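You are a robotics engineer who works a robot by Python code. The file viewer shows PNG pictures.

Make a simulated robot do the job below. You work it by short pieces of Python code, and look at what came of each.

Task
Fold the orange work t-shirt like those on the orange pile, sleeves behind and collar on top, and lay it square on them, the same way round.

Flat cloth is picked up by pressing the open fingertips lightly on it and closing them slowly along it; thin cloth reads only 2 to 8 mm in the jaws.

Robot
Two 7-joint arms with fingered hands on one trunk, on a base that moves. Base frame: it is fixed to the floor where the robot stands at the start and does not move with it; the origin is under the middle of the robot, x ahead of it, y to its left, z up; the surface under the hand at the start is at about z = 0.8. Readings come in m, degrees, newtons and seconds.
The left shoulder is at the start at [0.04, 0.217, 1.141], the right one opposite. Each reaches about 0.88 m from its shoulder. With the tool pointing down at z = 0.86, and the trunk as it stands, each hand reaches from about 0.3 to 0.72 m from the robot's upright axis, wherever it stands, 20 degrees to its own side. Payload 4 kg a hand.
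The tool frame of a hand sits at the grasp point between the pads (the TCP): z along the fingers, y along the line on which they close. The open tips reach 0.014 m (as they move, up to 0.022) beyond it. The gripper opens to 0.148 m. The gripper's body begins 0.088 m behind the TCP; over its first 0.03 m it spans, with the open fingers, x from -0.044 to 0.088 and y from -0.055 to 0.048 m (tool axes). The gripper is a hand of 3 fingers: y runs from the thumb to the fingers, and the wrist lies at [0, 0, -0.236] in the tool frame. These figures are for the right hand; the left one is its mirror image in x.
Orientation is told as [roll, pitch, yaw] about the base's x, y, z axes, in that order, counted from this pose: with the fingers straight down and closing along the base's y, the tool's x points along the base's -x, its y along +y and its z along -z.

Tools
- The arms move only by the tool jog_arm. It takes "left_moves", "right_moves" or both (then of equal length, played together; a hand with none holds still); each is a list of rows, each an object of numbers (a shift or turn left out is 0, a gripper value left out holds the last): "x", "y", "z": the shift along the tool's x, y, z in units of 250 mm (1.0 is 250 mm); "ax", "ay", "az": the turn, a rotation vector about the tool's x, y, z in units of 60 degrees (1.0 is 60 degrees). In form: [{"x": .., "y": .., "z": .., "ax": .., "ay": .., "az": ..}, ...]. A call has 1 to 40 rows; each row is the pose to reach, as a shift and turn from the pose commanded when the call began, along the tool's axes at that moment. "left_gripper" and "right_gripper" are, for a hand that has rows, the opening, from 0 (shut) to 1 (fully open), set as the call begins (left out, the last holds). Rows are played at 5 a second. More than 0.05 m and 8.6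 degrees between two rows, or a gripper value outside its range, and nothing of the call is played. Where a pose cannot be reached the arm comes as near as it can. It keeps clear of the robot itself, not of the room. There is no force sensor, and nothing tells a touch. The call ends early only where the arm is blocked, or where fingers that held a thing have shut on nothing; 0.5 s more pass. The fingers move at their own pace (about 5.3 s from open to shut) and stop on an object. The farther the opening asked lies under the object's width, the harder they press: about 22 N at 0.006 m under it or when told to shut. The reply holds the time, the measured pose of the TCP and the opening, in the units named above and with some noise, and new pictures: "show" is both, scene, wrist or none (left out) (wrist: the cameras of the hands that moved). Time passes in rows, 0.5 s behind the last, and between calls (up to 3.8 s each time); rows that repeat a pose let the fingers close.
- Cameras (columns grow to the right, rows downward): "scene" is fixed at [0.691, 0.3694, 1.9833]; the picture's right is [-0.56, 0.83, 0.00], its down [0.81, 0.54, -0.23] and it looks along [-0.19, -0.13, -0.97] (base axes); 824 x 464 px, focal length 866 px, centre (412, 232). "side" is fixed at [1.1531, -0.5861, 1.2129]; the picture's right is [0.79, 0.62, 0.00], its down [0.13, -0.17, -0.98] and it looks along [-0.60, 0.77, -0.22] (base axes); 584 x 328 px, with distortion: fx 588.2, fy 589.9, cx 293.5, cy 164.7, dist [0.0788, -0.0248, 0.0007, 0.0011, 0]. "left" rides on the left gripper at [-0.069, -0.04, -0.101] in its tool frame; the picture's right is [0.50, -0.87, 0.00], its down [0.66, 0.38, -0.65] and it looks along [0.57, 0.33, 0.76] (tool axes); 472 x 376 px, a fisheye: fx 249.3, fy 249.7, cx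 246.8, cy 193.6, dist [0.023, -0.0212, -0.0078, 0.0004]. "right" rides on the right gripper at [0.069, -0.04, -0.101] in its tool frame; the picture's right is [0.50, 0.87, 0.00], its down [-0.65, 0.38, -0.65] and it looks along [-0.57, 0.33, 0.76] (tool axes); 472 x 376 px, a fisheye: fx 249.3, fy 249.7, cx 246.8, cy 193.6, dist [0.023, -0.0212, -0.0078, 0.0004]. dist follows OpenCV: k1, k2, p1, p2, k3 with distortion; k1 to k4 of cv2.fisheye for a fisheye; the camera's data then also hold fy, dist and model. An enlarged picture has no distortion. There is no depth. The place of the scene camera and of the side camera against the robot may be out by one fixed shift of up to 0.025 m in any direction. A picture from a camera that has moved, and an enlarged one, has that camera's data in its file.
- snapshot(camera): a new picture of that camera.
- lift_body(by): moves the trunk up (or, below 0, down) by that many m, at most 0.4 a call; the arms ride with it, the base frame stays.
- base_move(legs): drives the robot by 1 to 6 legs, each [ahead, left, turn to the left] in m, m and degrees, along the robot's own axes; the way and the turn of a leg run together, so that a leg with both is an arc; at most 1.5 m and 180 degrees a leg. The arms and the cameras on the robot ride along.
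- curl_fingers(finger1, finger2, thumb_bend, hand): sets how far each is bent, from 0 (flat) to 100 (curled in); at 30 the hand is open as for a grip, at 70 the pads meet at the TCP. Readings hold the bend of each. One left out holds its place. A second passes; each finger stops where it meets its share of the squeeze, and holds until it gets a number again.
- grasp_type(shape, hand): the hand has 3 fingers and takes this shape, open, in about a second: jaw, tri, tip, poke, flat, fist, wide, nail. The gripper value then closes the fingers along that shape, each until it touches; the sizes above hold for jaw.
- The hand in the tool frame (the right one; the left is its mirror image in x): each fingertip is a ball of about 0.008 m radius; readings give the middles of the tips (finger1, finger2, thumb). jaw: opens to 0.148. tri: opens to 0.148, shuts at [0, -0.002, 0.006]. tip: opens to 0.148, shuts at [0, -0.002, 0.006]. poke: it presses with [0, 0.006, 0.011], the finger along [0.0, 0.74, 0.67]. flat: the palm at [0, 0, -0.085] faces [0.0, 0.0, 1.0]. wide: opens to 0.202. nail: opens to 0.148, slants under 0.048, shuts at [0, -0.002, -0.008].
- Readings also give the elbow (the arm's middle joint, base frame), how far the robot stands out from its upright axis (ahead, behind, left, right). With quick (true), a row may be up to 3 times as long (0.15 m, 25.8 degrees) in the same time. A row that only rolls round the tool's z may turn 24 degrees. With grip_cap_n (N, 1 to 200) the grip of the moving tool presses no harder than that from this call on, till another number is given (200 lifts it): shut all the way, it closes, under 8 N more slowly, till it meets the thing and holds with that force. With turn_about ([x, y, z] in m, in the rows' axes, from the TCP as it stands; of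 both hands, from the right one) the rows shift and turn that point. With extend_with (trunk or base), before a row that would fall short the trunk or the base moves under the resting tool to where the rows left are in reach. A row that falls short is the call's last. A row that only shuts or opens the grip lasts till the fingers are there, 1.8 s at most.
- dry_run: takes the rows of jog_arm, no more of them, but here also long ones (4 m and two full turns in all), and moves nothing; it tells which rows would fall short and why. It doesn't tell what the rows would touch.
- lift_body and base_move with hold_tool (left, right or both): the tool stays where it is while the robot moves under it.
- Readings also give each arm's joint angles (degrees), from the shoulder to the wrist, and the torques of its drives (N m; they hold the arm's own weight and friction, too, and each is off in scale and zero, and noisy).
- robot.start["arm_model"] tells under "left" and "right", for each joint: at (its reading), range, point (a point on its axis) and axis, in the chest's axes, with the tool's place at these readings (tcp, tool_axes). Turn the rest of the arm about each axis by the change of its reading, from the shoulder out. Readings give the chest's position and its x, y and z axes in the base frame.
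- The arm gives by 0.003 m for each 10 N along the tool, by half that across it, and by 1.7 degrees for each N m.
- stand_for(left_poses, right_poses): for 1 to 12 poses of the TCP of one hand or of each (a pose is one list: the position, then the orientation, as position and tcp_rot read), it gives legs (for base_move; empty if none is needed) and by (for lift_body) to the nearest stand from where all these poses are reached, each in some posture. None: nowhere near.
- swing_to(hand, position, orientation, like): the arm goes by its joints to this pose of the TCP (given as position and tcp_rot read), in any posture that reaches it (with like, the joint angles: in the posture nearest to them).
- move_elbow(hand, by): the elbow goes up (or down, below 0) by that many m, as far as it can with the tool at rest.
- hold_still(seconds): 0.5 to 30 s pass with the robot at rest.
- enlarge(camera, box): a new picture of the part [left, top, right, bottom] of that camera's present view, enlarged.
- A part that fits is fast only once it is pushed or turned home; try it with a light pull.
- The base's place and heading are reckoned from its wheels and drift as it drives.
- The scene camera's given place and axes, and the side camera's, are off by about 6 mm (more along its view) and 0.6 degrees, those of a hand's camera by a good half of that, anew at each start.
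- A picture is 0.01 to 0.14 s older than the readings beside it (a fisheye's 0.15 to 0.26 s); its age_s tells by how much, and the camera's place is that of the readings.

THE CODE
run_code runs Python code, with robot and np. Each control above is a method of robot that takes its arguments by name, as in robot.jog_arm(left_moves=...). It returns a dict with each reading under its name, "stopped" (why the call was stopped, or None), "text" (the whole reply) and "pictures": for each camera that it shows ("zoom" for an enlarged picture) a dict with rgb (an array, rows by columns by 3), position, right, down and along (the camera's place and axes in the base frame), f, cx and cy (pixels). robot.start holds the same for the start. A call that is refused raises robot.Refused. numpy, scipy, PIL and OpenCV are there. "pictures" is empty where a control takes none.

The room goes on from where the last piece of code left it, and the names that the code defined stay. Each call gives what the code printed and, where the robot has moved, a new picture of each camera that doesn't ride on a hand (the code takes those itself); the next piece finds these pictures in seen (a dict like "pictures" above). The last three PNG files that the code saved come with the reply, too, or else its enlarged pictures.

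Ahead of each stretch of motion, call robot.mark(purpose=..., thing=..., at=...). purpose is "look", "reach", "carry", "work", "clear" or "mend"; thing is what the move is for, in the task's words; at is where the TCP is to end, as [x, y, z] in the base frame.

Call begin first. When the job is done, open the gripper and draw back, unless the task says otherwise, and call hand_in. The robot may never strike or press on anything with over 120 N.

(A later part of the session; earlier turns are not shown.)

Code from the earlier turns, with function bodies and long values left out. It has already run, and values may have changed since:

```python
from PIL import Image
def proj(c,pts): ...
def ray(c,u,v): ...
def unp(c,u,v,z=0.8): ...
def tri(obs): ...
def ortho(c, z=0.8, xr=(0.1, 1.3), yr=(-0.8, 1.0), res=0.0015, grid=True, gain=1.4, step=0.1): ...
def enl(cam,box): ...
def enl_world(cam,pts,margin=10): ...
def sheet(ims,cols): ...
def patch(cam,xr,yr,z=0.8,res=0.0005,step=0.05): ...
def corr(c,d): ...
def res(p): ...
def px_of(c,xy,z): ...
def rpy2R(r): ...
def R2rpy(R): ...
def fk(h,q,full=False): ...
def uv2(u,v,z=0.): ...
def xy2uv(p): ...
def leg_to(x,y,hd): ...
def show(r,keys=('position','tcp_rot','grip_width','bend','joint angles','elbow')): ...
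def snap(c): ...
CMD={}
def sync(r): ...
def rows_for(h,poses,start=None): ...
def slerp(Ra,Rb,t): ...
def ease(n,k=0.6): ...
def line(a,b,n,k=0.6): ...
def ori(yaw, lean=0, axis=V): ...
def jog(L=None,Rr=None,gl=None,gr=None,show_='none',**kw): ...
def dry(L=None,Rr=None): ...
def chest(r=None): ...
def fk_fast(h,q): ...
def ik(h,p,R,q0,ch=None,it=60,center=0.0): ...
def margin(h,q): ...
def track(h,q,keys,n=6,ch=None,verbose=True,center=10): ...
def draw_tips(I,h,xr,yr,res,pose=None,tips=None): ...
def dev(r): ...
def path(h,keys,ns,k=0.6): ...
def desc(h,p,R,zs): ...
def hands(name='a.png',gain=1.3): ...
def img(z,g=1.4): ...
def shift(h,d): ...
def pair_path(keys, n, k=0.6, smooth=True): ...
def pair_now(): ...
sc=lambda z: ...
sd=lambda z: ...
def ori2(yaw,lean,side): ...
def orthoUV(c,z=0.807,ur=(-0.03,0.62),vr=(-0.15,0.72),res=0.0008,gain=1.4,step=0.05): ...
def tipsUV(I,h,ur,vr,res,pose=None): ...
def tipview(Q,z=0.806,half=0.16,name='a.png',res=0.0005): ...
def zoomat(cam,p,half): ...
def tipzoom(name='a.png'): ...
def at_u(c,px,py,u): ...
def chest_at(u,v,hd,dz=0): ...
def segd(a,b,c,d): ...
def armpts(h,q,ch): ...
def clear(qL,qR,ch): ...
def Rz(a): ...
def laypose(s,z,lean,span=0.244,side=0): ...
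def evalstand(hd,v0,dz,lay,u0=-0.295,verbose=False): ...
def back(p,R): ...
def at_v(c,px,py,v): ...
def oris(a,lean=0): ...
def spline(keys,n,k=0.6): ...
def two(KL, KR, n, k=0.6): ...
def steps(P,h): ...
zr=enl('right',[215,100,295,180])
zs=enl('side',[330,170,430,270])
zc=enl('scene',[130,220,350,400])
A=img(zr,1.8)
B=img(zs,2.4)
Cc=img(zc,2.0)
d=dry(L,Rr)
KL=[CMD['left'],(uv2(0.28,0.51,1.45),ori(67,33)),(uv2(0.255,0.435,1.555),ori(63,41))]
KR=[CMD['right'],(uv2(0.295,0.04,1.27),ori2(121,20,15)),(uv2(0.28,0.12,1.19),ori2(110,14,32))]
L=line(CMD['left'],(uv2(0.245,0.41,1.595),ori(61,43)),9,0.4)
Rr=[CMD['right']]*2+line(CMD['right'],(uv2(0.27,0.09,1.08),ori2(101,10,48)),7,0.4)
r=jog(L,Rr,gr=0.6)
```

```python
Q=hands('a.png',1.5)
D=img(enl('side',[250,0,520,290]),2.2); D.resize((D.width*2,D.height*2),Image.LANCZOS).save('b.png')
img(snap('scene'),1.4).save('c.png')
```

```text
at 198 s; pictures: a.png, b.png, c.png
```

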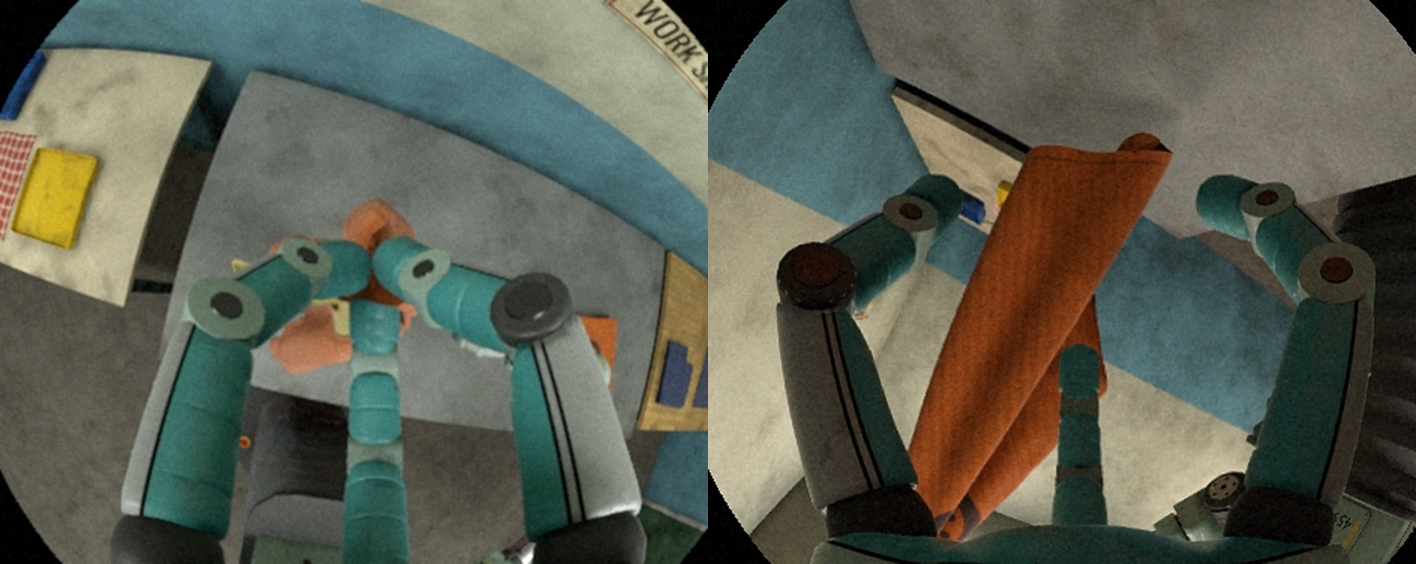

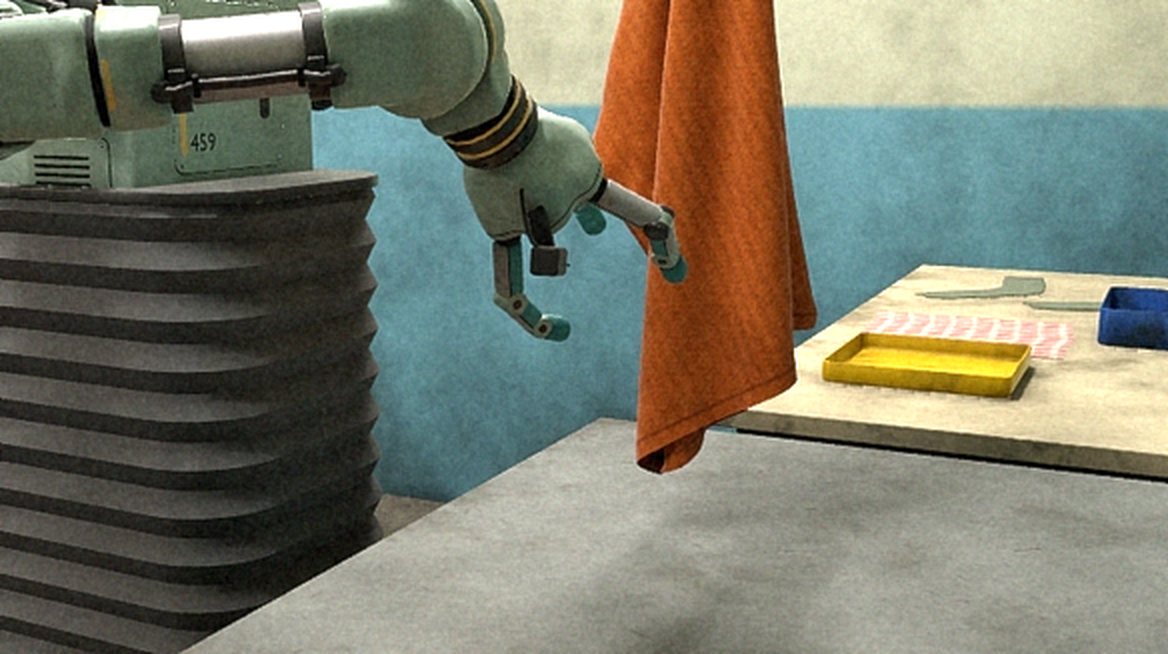

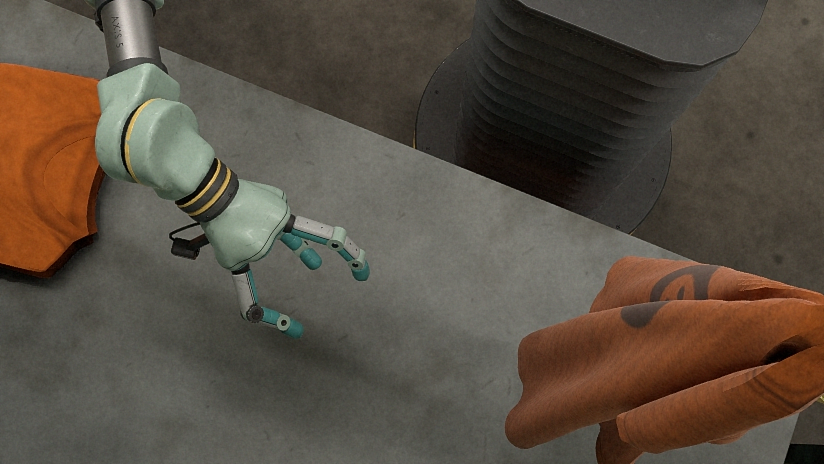

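```python
zs=enl('side',[330,120,470,230]); zc=enl('scene',[470,230,824,464]); zr=enl('right',[180,70,330,220])
print(zs['rgb'].shape,zc['rgb'].shape,zr['rgb'].shape)
img(zs,2.0).resize((zs['rgb'].shape[1]*2,zs['rgb'].shape[0]*2),Image.LANCZOS).save('a.png')
img(zc,1.8).save('b.png'); img(zr,1.8).resize((944,944),Image.LANCZOS).save('c.png')
```

```text
(327, 584, 3) (464, 824, 3) (472, 472, 3)
at 198 s; pictures: a.png, b.png, c.png
```

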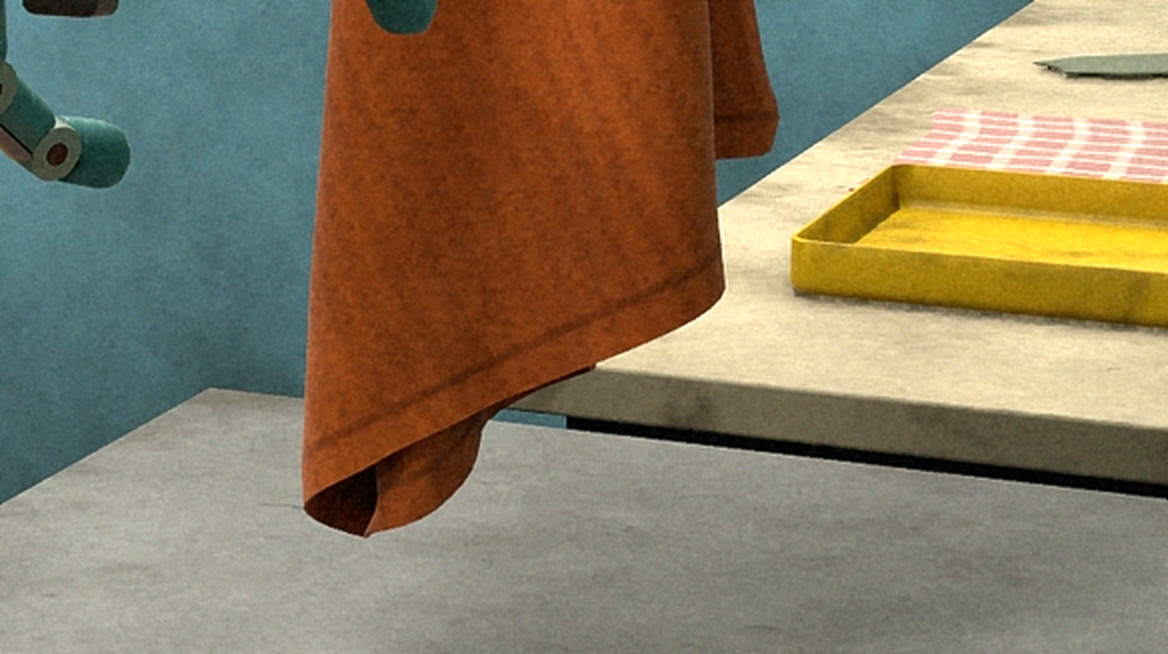

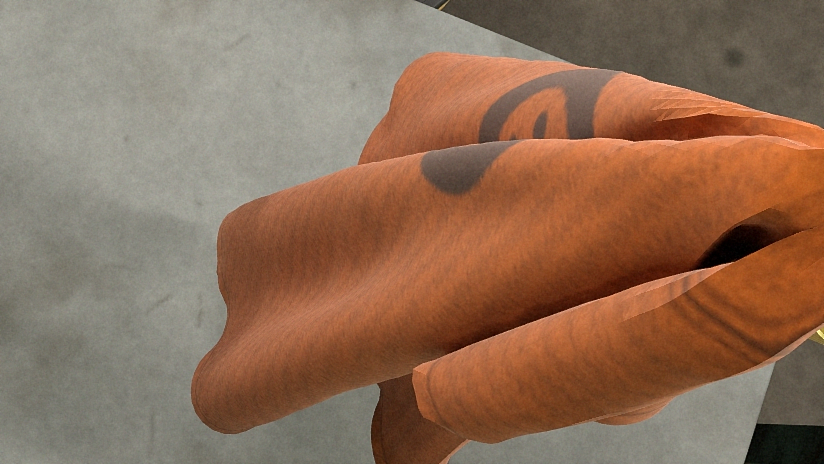

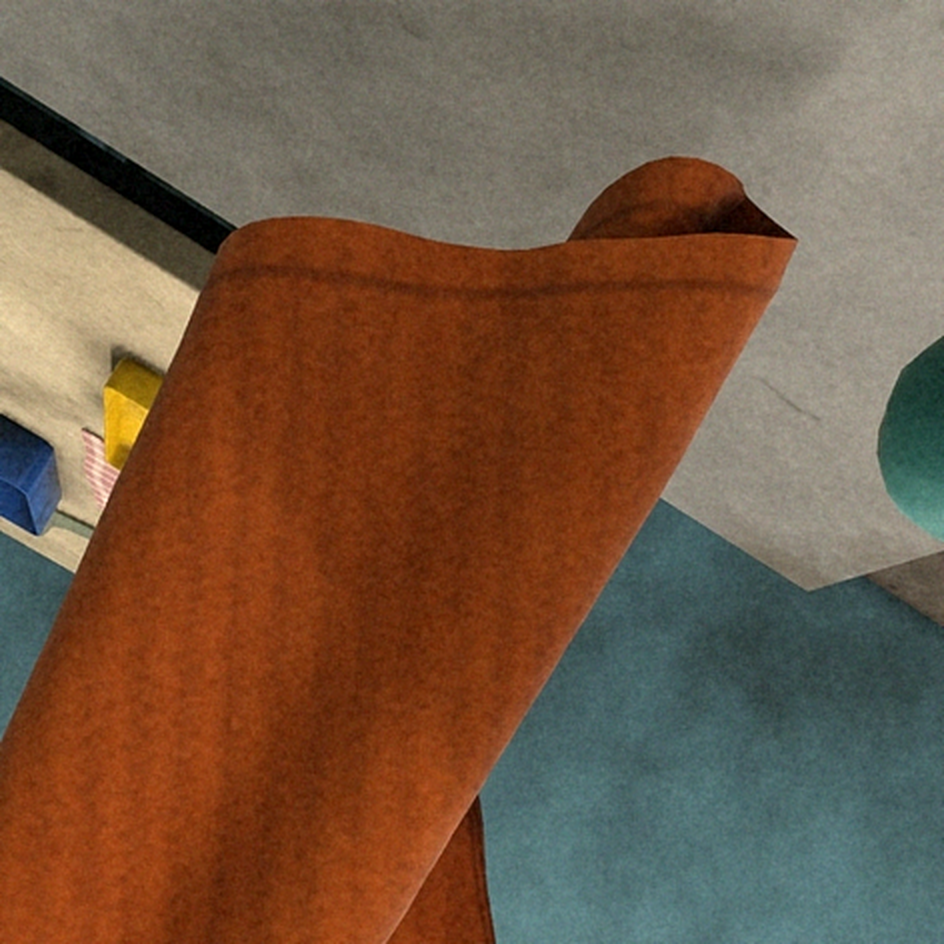

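```python
zs=enl('side',[385,90,475,160]); zc=enl('scene',[560,380,700,464])
a=img(zs,2.6).resize((1168,654),Image.LANCZOS); a.save('a.png'); img(zc,2.4).save('b.png')
img(enl('left',[140,110,330,270]),1.5).resize((900,900),Image.LANCZOS).save('c.png')
S=sd(snap('side')); C=sc(snap('scene')); Qr=snap('right')
print(C['rgb'].shape)
Image.fromarray(np.clip(C['rgb']*1.5,0,255).astype(np.uint8)).save('d.png') if False else None
```

```text
(464, 824, 3)
at 198 s; pictures: a.png, b.png, c.png
```

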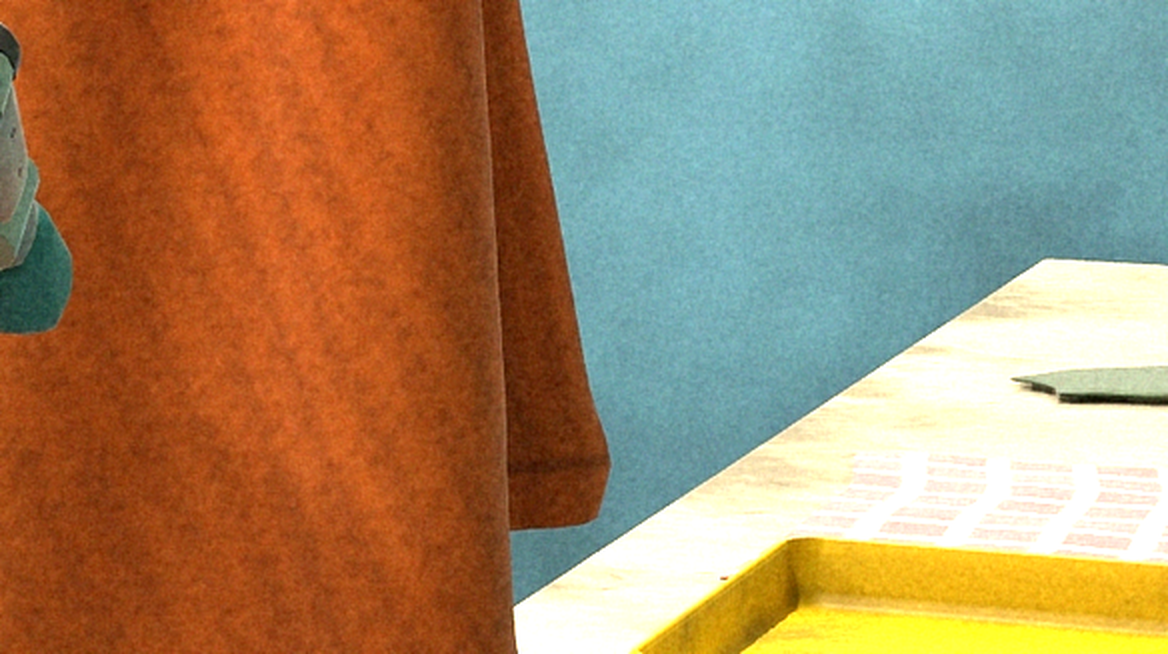

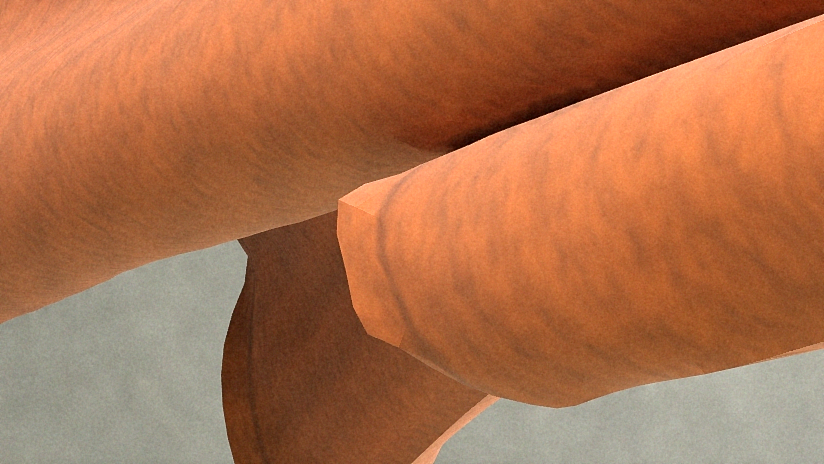

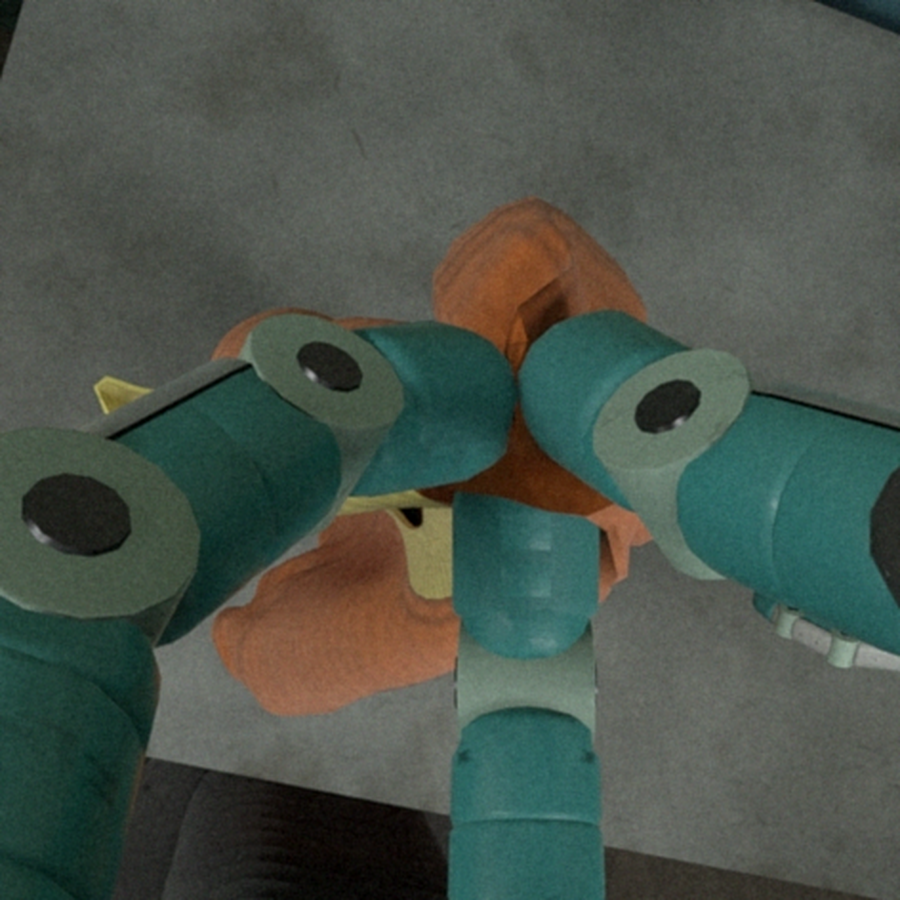

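```python
robot.mark(purpose='mend',thing='t-shirt: turn the hem seam corner toward the right hand',at=list(uv2(0.245,0.41,1.605)))
L=[(uv2(0.245,0.41,1.595+0.01*t),ori(61-100*t,43)) for t in ease(16,0.6)]
Rr=line(CMD['right'],(uv2(0.255,0.11,1.01),ori2(101,5,66)),16,0.6)
print(steps(L,'left'),steps(Rr,'right'))
d=dry(L,Rr); print(d['text'][:300])
if 'would fall short' not in d['text']:
    r=jog(L,Rr); show(r)
```

```text
(np.float64(0.00099043575940172), np.float64(9.904357594016625)) (np.float64(0.007361943044534033), np.float64(1.8497405878882622))
every row is in reach
left fingertips at the last pose, as now bent (base frame): [[0.526, 0.52, 1.607], [0.515, 0.529, 1.6], [0.516, 0.513, 1.596]]
right fingertips at the last pose, as now bent (base frame): [[0.562, 0.21, 0.965], [0.555, 0.246, 1.047], [0.637, 0.237, 1.009]]
stopped None clock 202.1 base [0.0119, 0.2657, 11.1] chest [0.0153, 0.2651, 1.242]
left position=[0.5159, 0.5176, 1.6047] tcp_rot=[35.7, -26.1, -47.4] grip_width=0.0023 bend=[70.0, 68.0, 70.0] joint angles=[152.3, 7.2, -109.3, 31.7, -107.5, 120.7, -158.1] elbow=[0.183, 0.537, 1.561]
right position=[0.5851, 0.2255, 1.0095] tcp_rot=[-4.7, -65.7, 100.5] grip_width=0.0889 bend=[46.0, 46.0, 46.0] joint angles=[62.8, 48.8, -69.5, 81.4, -62.4, 66.3, -7.4] elbow=[0.374, -0.147, 1.131]
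at 202 s; pictures: scene, side
```

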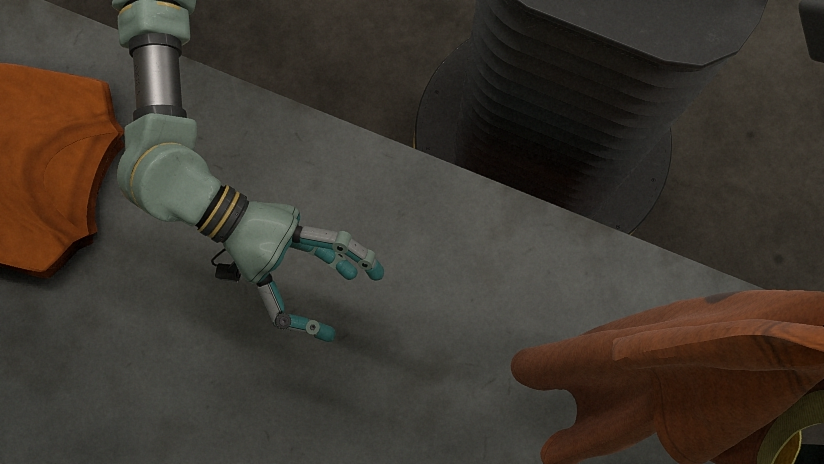

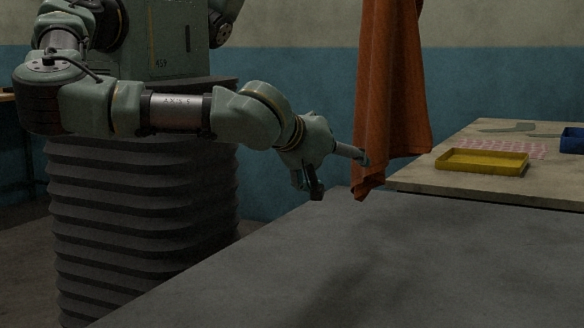

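```python
zs=enl('side',[310,100,490,230]); zc=enl('scene',[470,230,824,464]); Qr=snap('right')
img(zs,2.0).resize((zs['rgb'].shape[1]*2,zs['rgb'].shape[0]*2),Image.LANCZOS).save('a.png')
img(zc,1.8).save('b.png'); img(Qr,1.6).resize((1180,940),Image.LANCZOS).save('c.png')
```

```text
at 203 s; pictures: a.png, b.png, c.png
```

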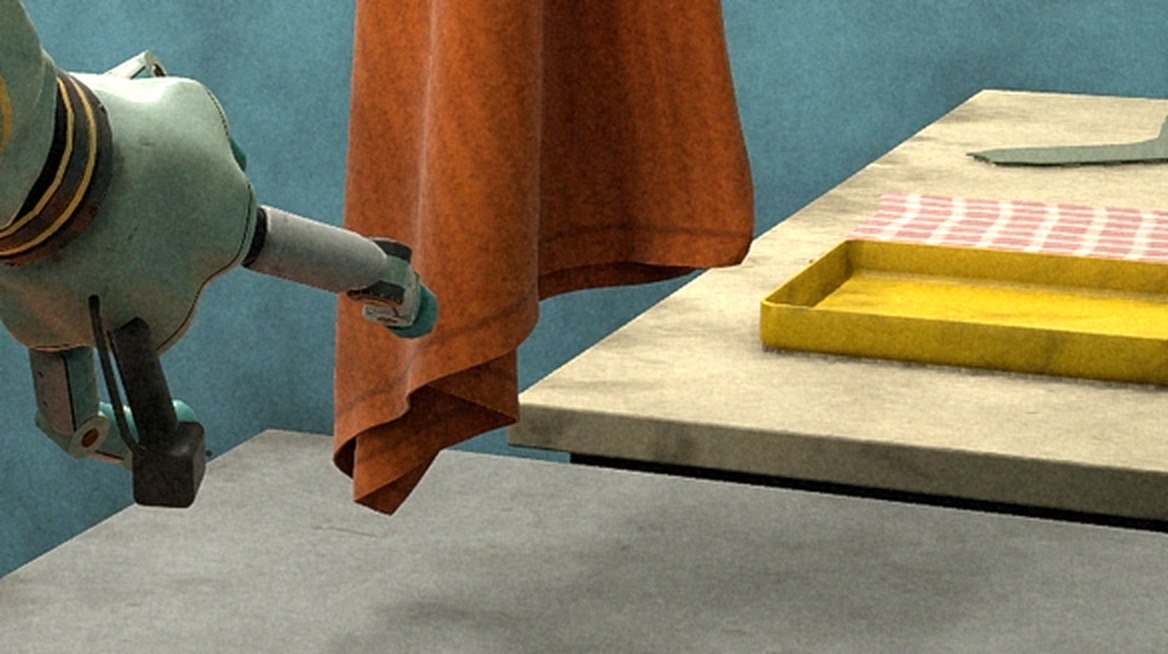

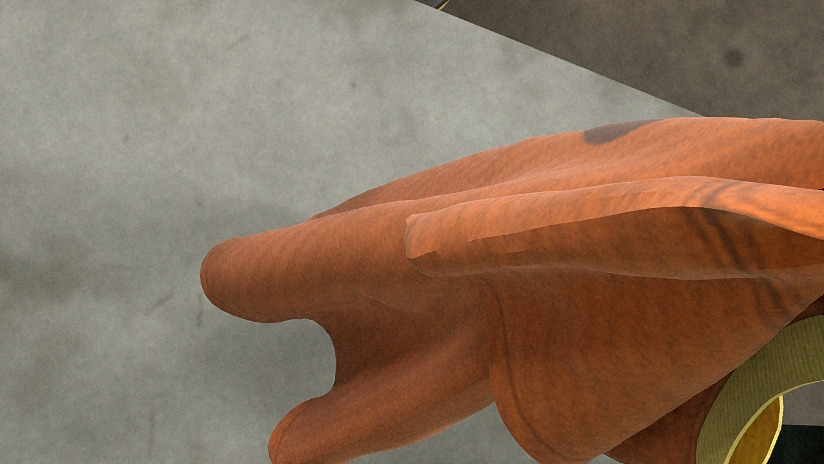

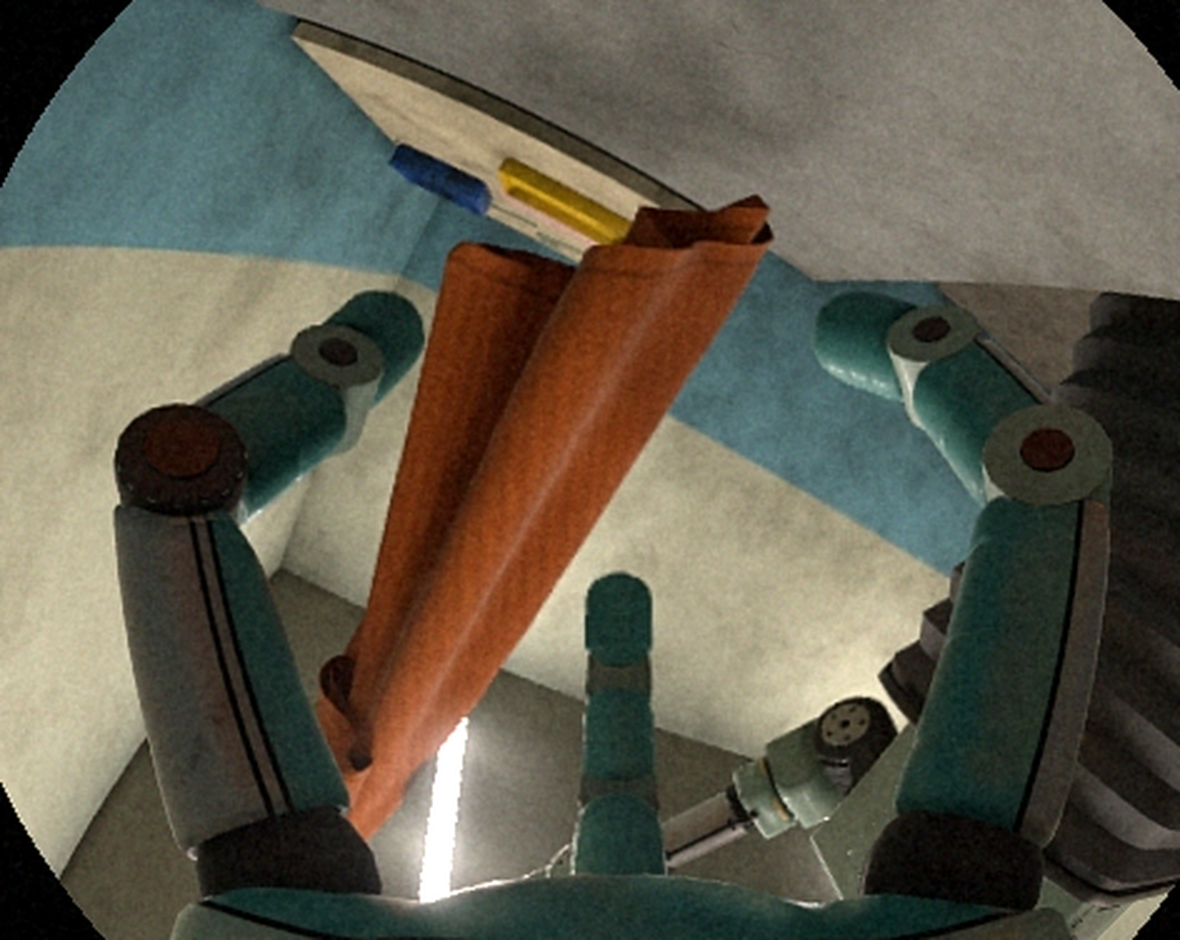

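```python
zs=enl('side',[375,105,455,165]); zc=enl('scene',[520,384,660,464]); zr=enl('right',[160,80,260,180])
img(zs,2.8).resize((1168,654),Image.LANCZOS).save('a.png'); img(zc,2.2).save('b.png'); img(zr,2.6).resize((944,944),Image.LANCZOS).save('c.png')
```

```text
at 203 s; pictures: a.png, b.png, c.png
```

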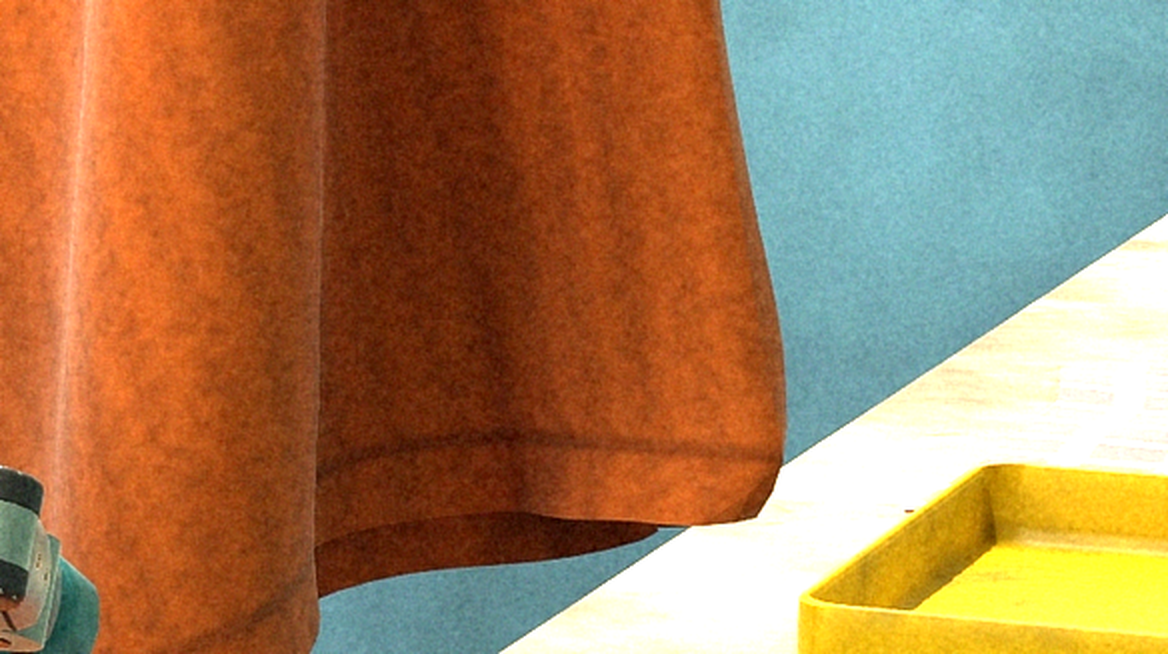

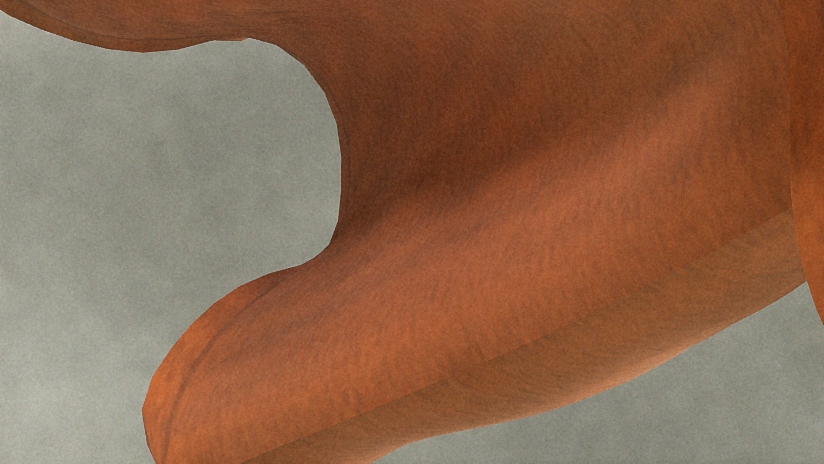

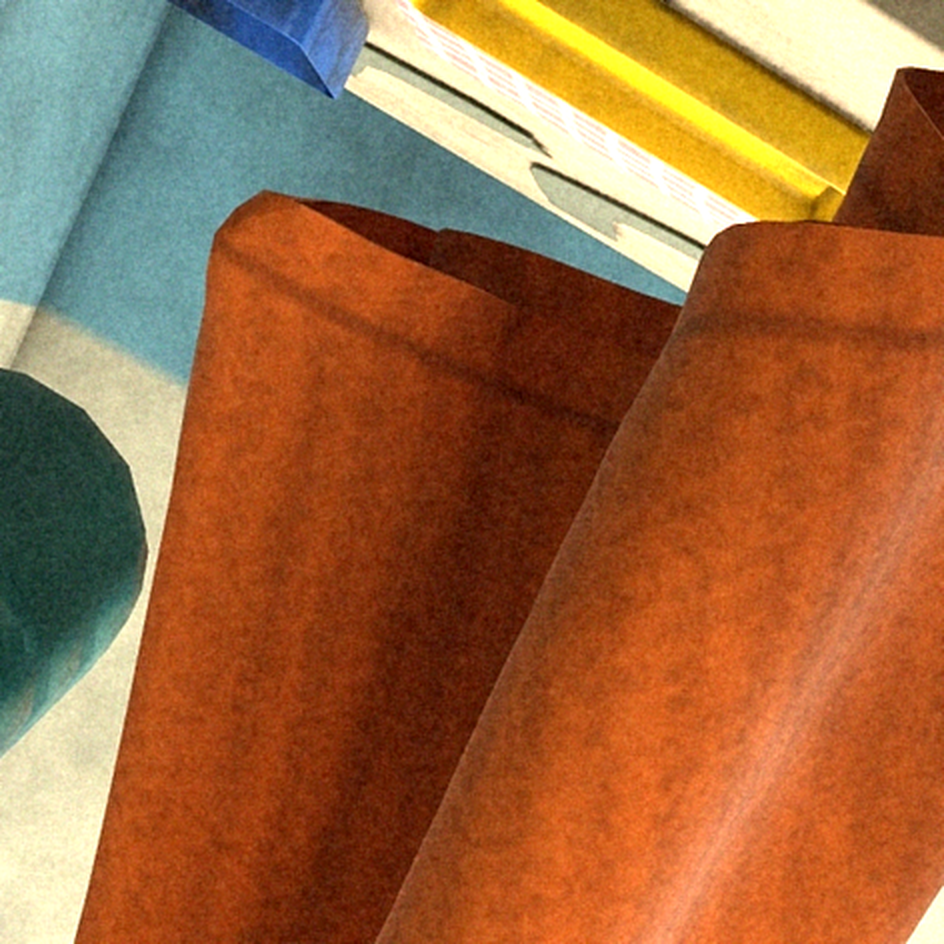

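```python
Zs=sd(zs); Zr=zr; Zc=sc(zc)
def T(obs):
    p,e=tri(obs); return np.r_[xy2uv(p),p[2]].round(3),np.round(e,4)
print('pleat3 corner',T([(Zs,750/2,520/2),(Zr,265/2,192/2)]))
print('kink',T([(Zs,657/2,530/2),(Zr,440/2,230/2)]))
print('valley',T([(Zs,522/2,512/2),(Zr,520/2,305/2)]))
print('pleat2',T([(Zs,315/2,640/2),(Zr,725/2,228/2)]))
S=sd(snap('side')); Qr=snap('right'); C=sc(snap('scene'))
zs2=enl('side',[330,150,420,215]); zr2=enl('right',[235,60,325,150])
sheet([img(zs2,2.6).resize((900,504),Image.LANCZOS),img(zr2,2.6).resize((600,600),Image.LANCZOS)],2).save('a.png')
for px in [(512,365),(577,405),(541,460),(560,388)]: print(px,xy2uv(unp(C,*px,0.93)).round(3))
```

```text
pleat3 corner (array([0.342, 0.393, 0.979]), array([0.0005, 0.0005]))
kink (array([0.315, 0.429, 0.968]), array([0.0008, 0.0008]))
valley (array([0.294, 0.407, 0.973]), array([0.001, 0.001]))
pleat2 (array([0.268, 0.368, 0.95 ]), array([0.0044, 0.0044]))
(512, 365) [0.25  0.319]
(577, 405) [0.264 0.409]
(541, 460) [0.341 0.392]
(560, 388) [0.253 0.383]
at 203 s; pictures: a.png
```

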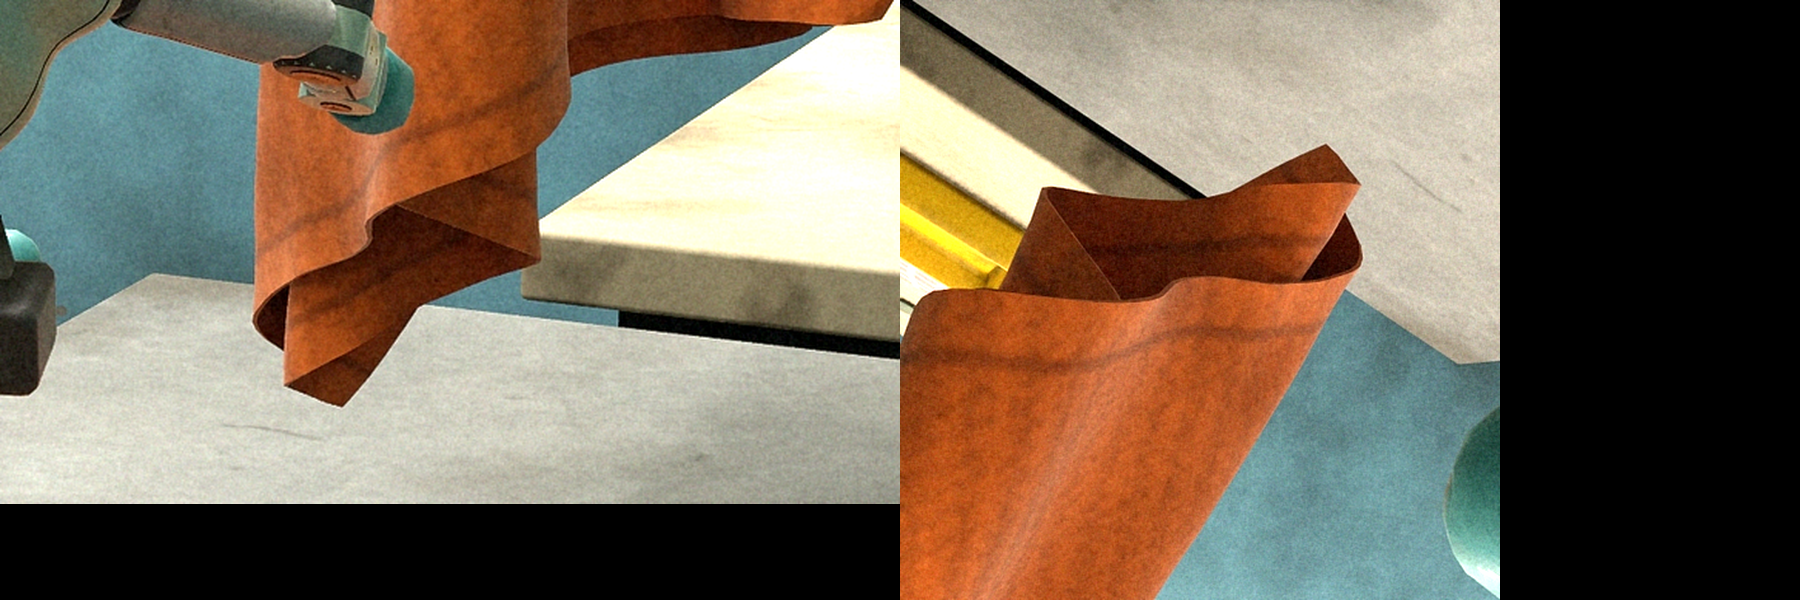

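```python
Zs=sd(zs2); Zr=zr2
ks=zs2['rgb'].shape[1]/900; kr=zr2['rgb'].shape[1]/600
pts={'tip':((343,405),(1327,145)),'fold':((287,385),(1360,183)),'corner':((540,260),(1045,187)),'knee':((418,305),(1232,192)),'pleat1':((258,325),(1362,255)),'wiggle':((370,240),(1165,290)),'p1b':((283,347),(1345,213))}
PT={}
for k,(a,b) in pts.items():
    p,e=tri([(Zs,a[0]*ks,a[1]*ks),(Zr,(b[0]-900)*kr,b[1]*kr)]); PT[k]=p
    print(k,np.r_[xy2uv(p),p[2]].round(3),np.round(e,4),round(float(np.linalg.norm(p-CMD['left'][0])),3))
zs3=enl('side',[345,175,395,207]); zr3=enl('right',[280,70,320,110])
sheet([img(zs3,2.8).resize((900,504),Image.LANCZOS),img(zr3,2.8).resize((600,600),Image.LANCZOS)],2).save('a.png')
print(xy2uv(Qr['position']),Qr['position'][2])
```

```text
tip [0.184 0.418 0.846] [0.0012 0.0012] 0.761
fold [0.176 0.395 0.857] [0.0012 0.0012] 0.751
corner [0.254 0.386 0.905] [0.0008 0.0008] 0.7
knee [0.197 0.443 0.868] [0.0046 0.0046] 0.739
pleat1 [0.159 0.416 0.867] [0.0018 0.0018] 0.743
wiggle [0.219 0.345 0.918] [0.0005 0.0005] 0.691
p1b [0.178 0.387 0.87 ] [0.0023 0.0023] 0.739
[ 0.2855207  -0.01350082] 0.9894
at 203 s; pictures: a.png
```

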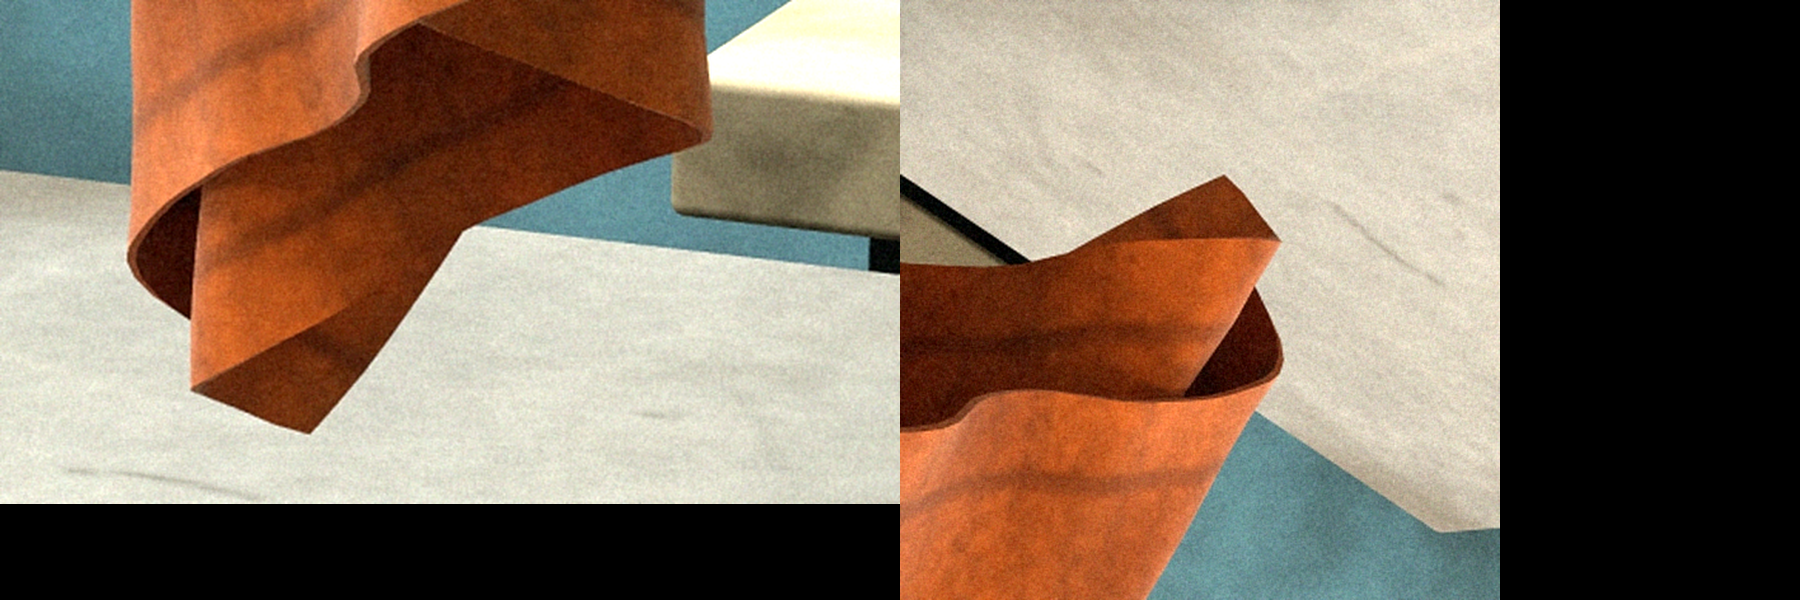

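```python
robot.mark(purpose='reach',thing='hem seam corner of the t-shirt',at=list(uv2(0.24,0.34,0.885)))
L=[(uv2(0.245,0.41,1.605+0.015*t),ori(-39+144*t,43+2*t)) for t in ease(21,0.6)]
Rr=line(CMD['right'],(uv2(0.24,0.19,0.935),ori2(101,0,66)),21,0.6)
print(steps(L,'left'),steps(Rr,'right'))
d=dry(L,Rr); print(d['text'][:200])
if 'would fall short' not in d['text']:
    r=jog(L,Rr,gr=0.5); show(r)
```

```text
(np.float64(0.0011412603553337952), np.float64(10.957152861215302)) (np.float64(0.008420958294251168), np.float64(0.38042011844457363))
every row is in reach
left fingertips at the last pose, as now bent (base frame): [[0.513, 0.522, 1.611], [0.519, 0.506, 1.614], [0.525, 0.52, 1.621]]
right fingertips at the last pose, as now bent (b
stopped None clock 207.9 base [0.0119, 0.2657, 11.1] chest [0.0153, 0.2652, 1.242]
left position=[0.5159, 0.5178, 1.6201] tcp_rot=[-44.8, 2.7, 103.9] grip_width=0.0023 bend=[70.0, 68.0, 70.0] joint angles=[151.3, 4.2, -104.6, 23.6, -114.9, 124.0, -20.3] elbow=[0.191, 0.518, 1.559]
right position=[0.5547, 0.3007, 0.9342] tcp_rot=[0.2, -65.9, 100.8] grip_width=0.0745 bend=[50.0, 50.0, 50.0] joint angles=[57.5, 38.3, -72.2, 76.8, -64.1, 62.6, -10.0] elbow=[0.388, -0.091, 1.086]
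at 208 s; pictures: scene, side
```

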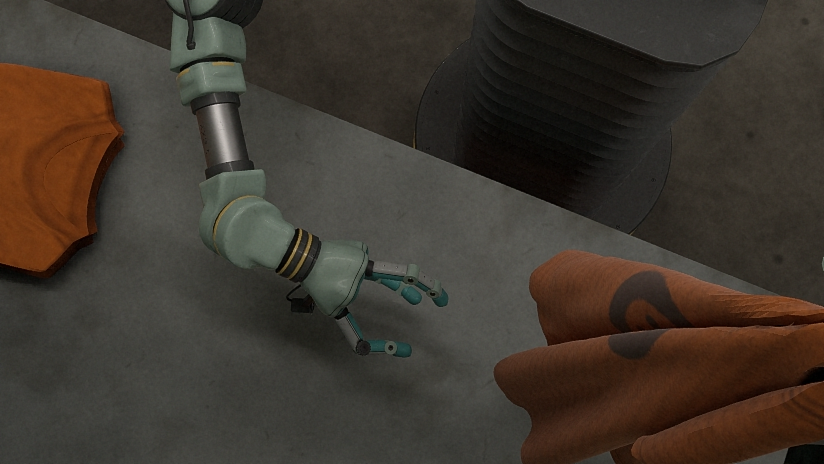

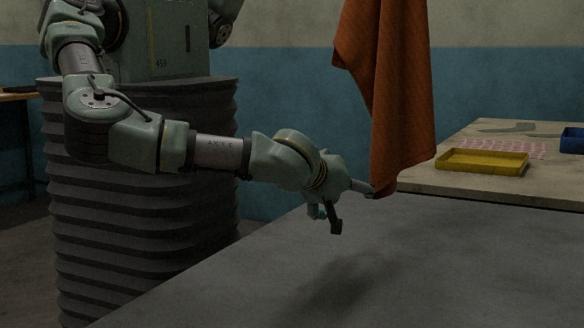

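```python
zs2=enl('side',[320,140,440,220]); Qr=snap('right'); 
img(zs2,2.4).resize((1168,654),Image.LANCZOS).save('a.png'); img(Qr,1.8).resize((1180,940),Image.LANCZOS).save('b.png')
img(enl('scene',[400,230,824,464]),1.8).save('c.png')
```

```text
at 209 s; pictures: a.png, b.png, c.png
```

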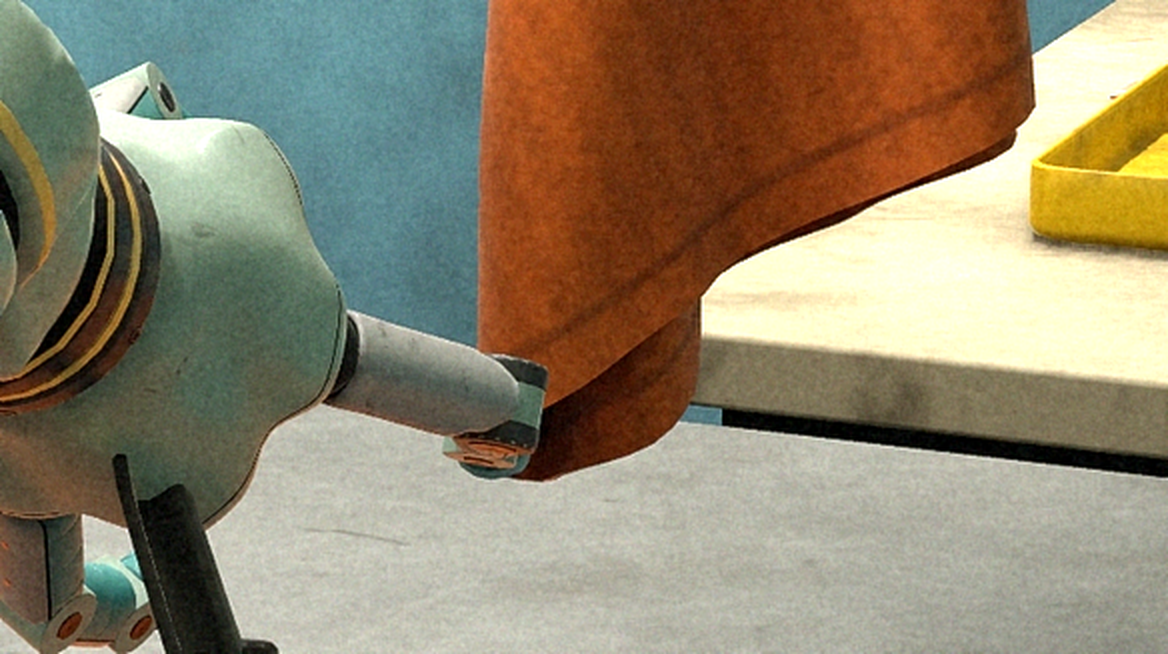

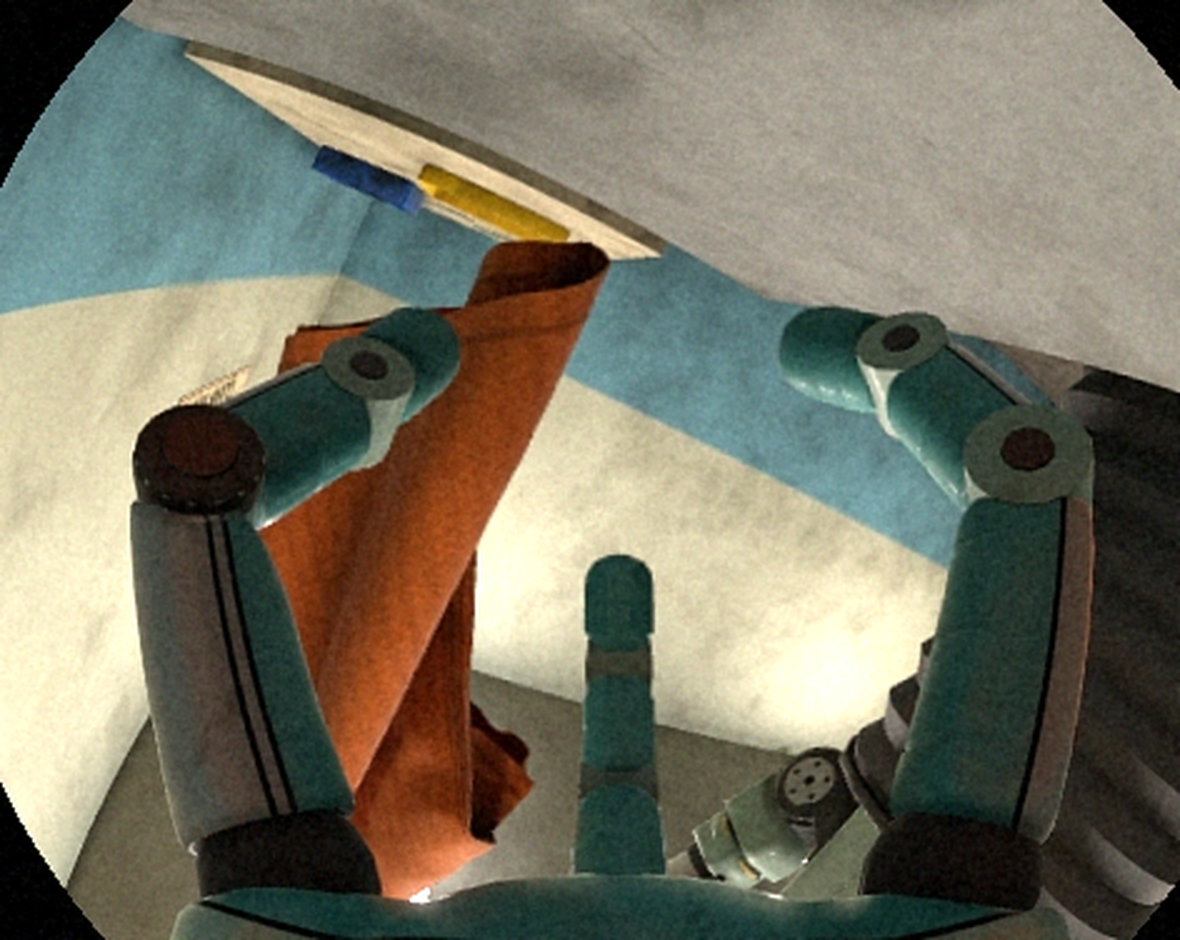

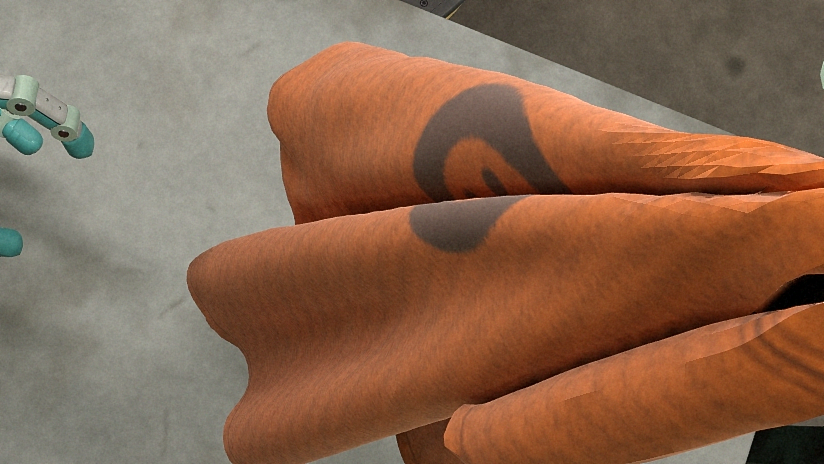

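```python
zs3=enl('side',[360,165,420,205]); zr3=enl('right',[180,75,260,155]); zc3=enl('scene',[470,300,610,400])
sheet([img(zs3,2.8).resize((900,504),Image.LANCZOS),img(zr3,2.8).resize((600,600),Image.LANCZOS)],2).save('a.png')
img(zc3,2.2).save('b.png')
```

```text
at 209 s; pictures: a.png, b.png
```

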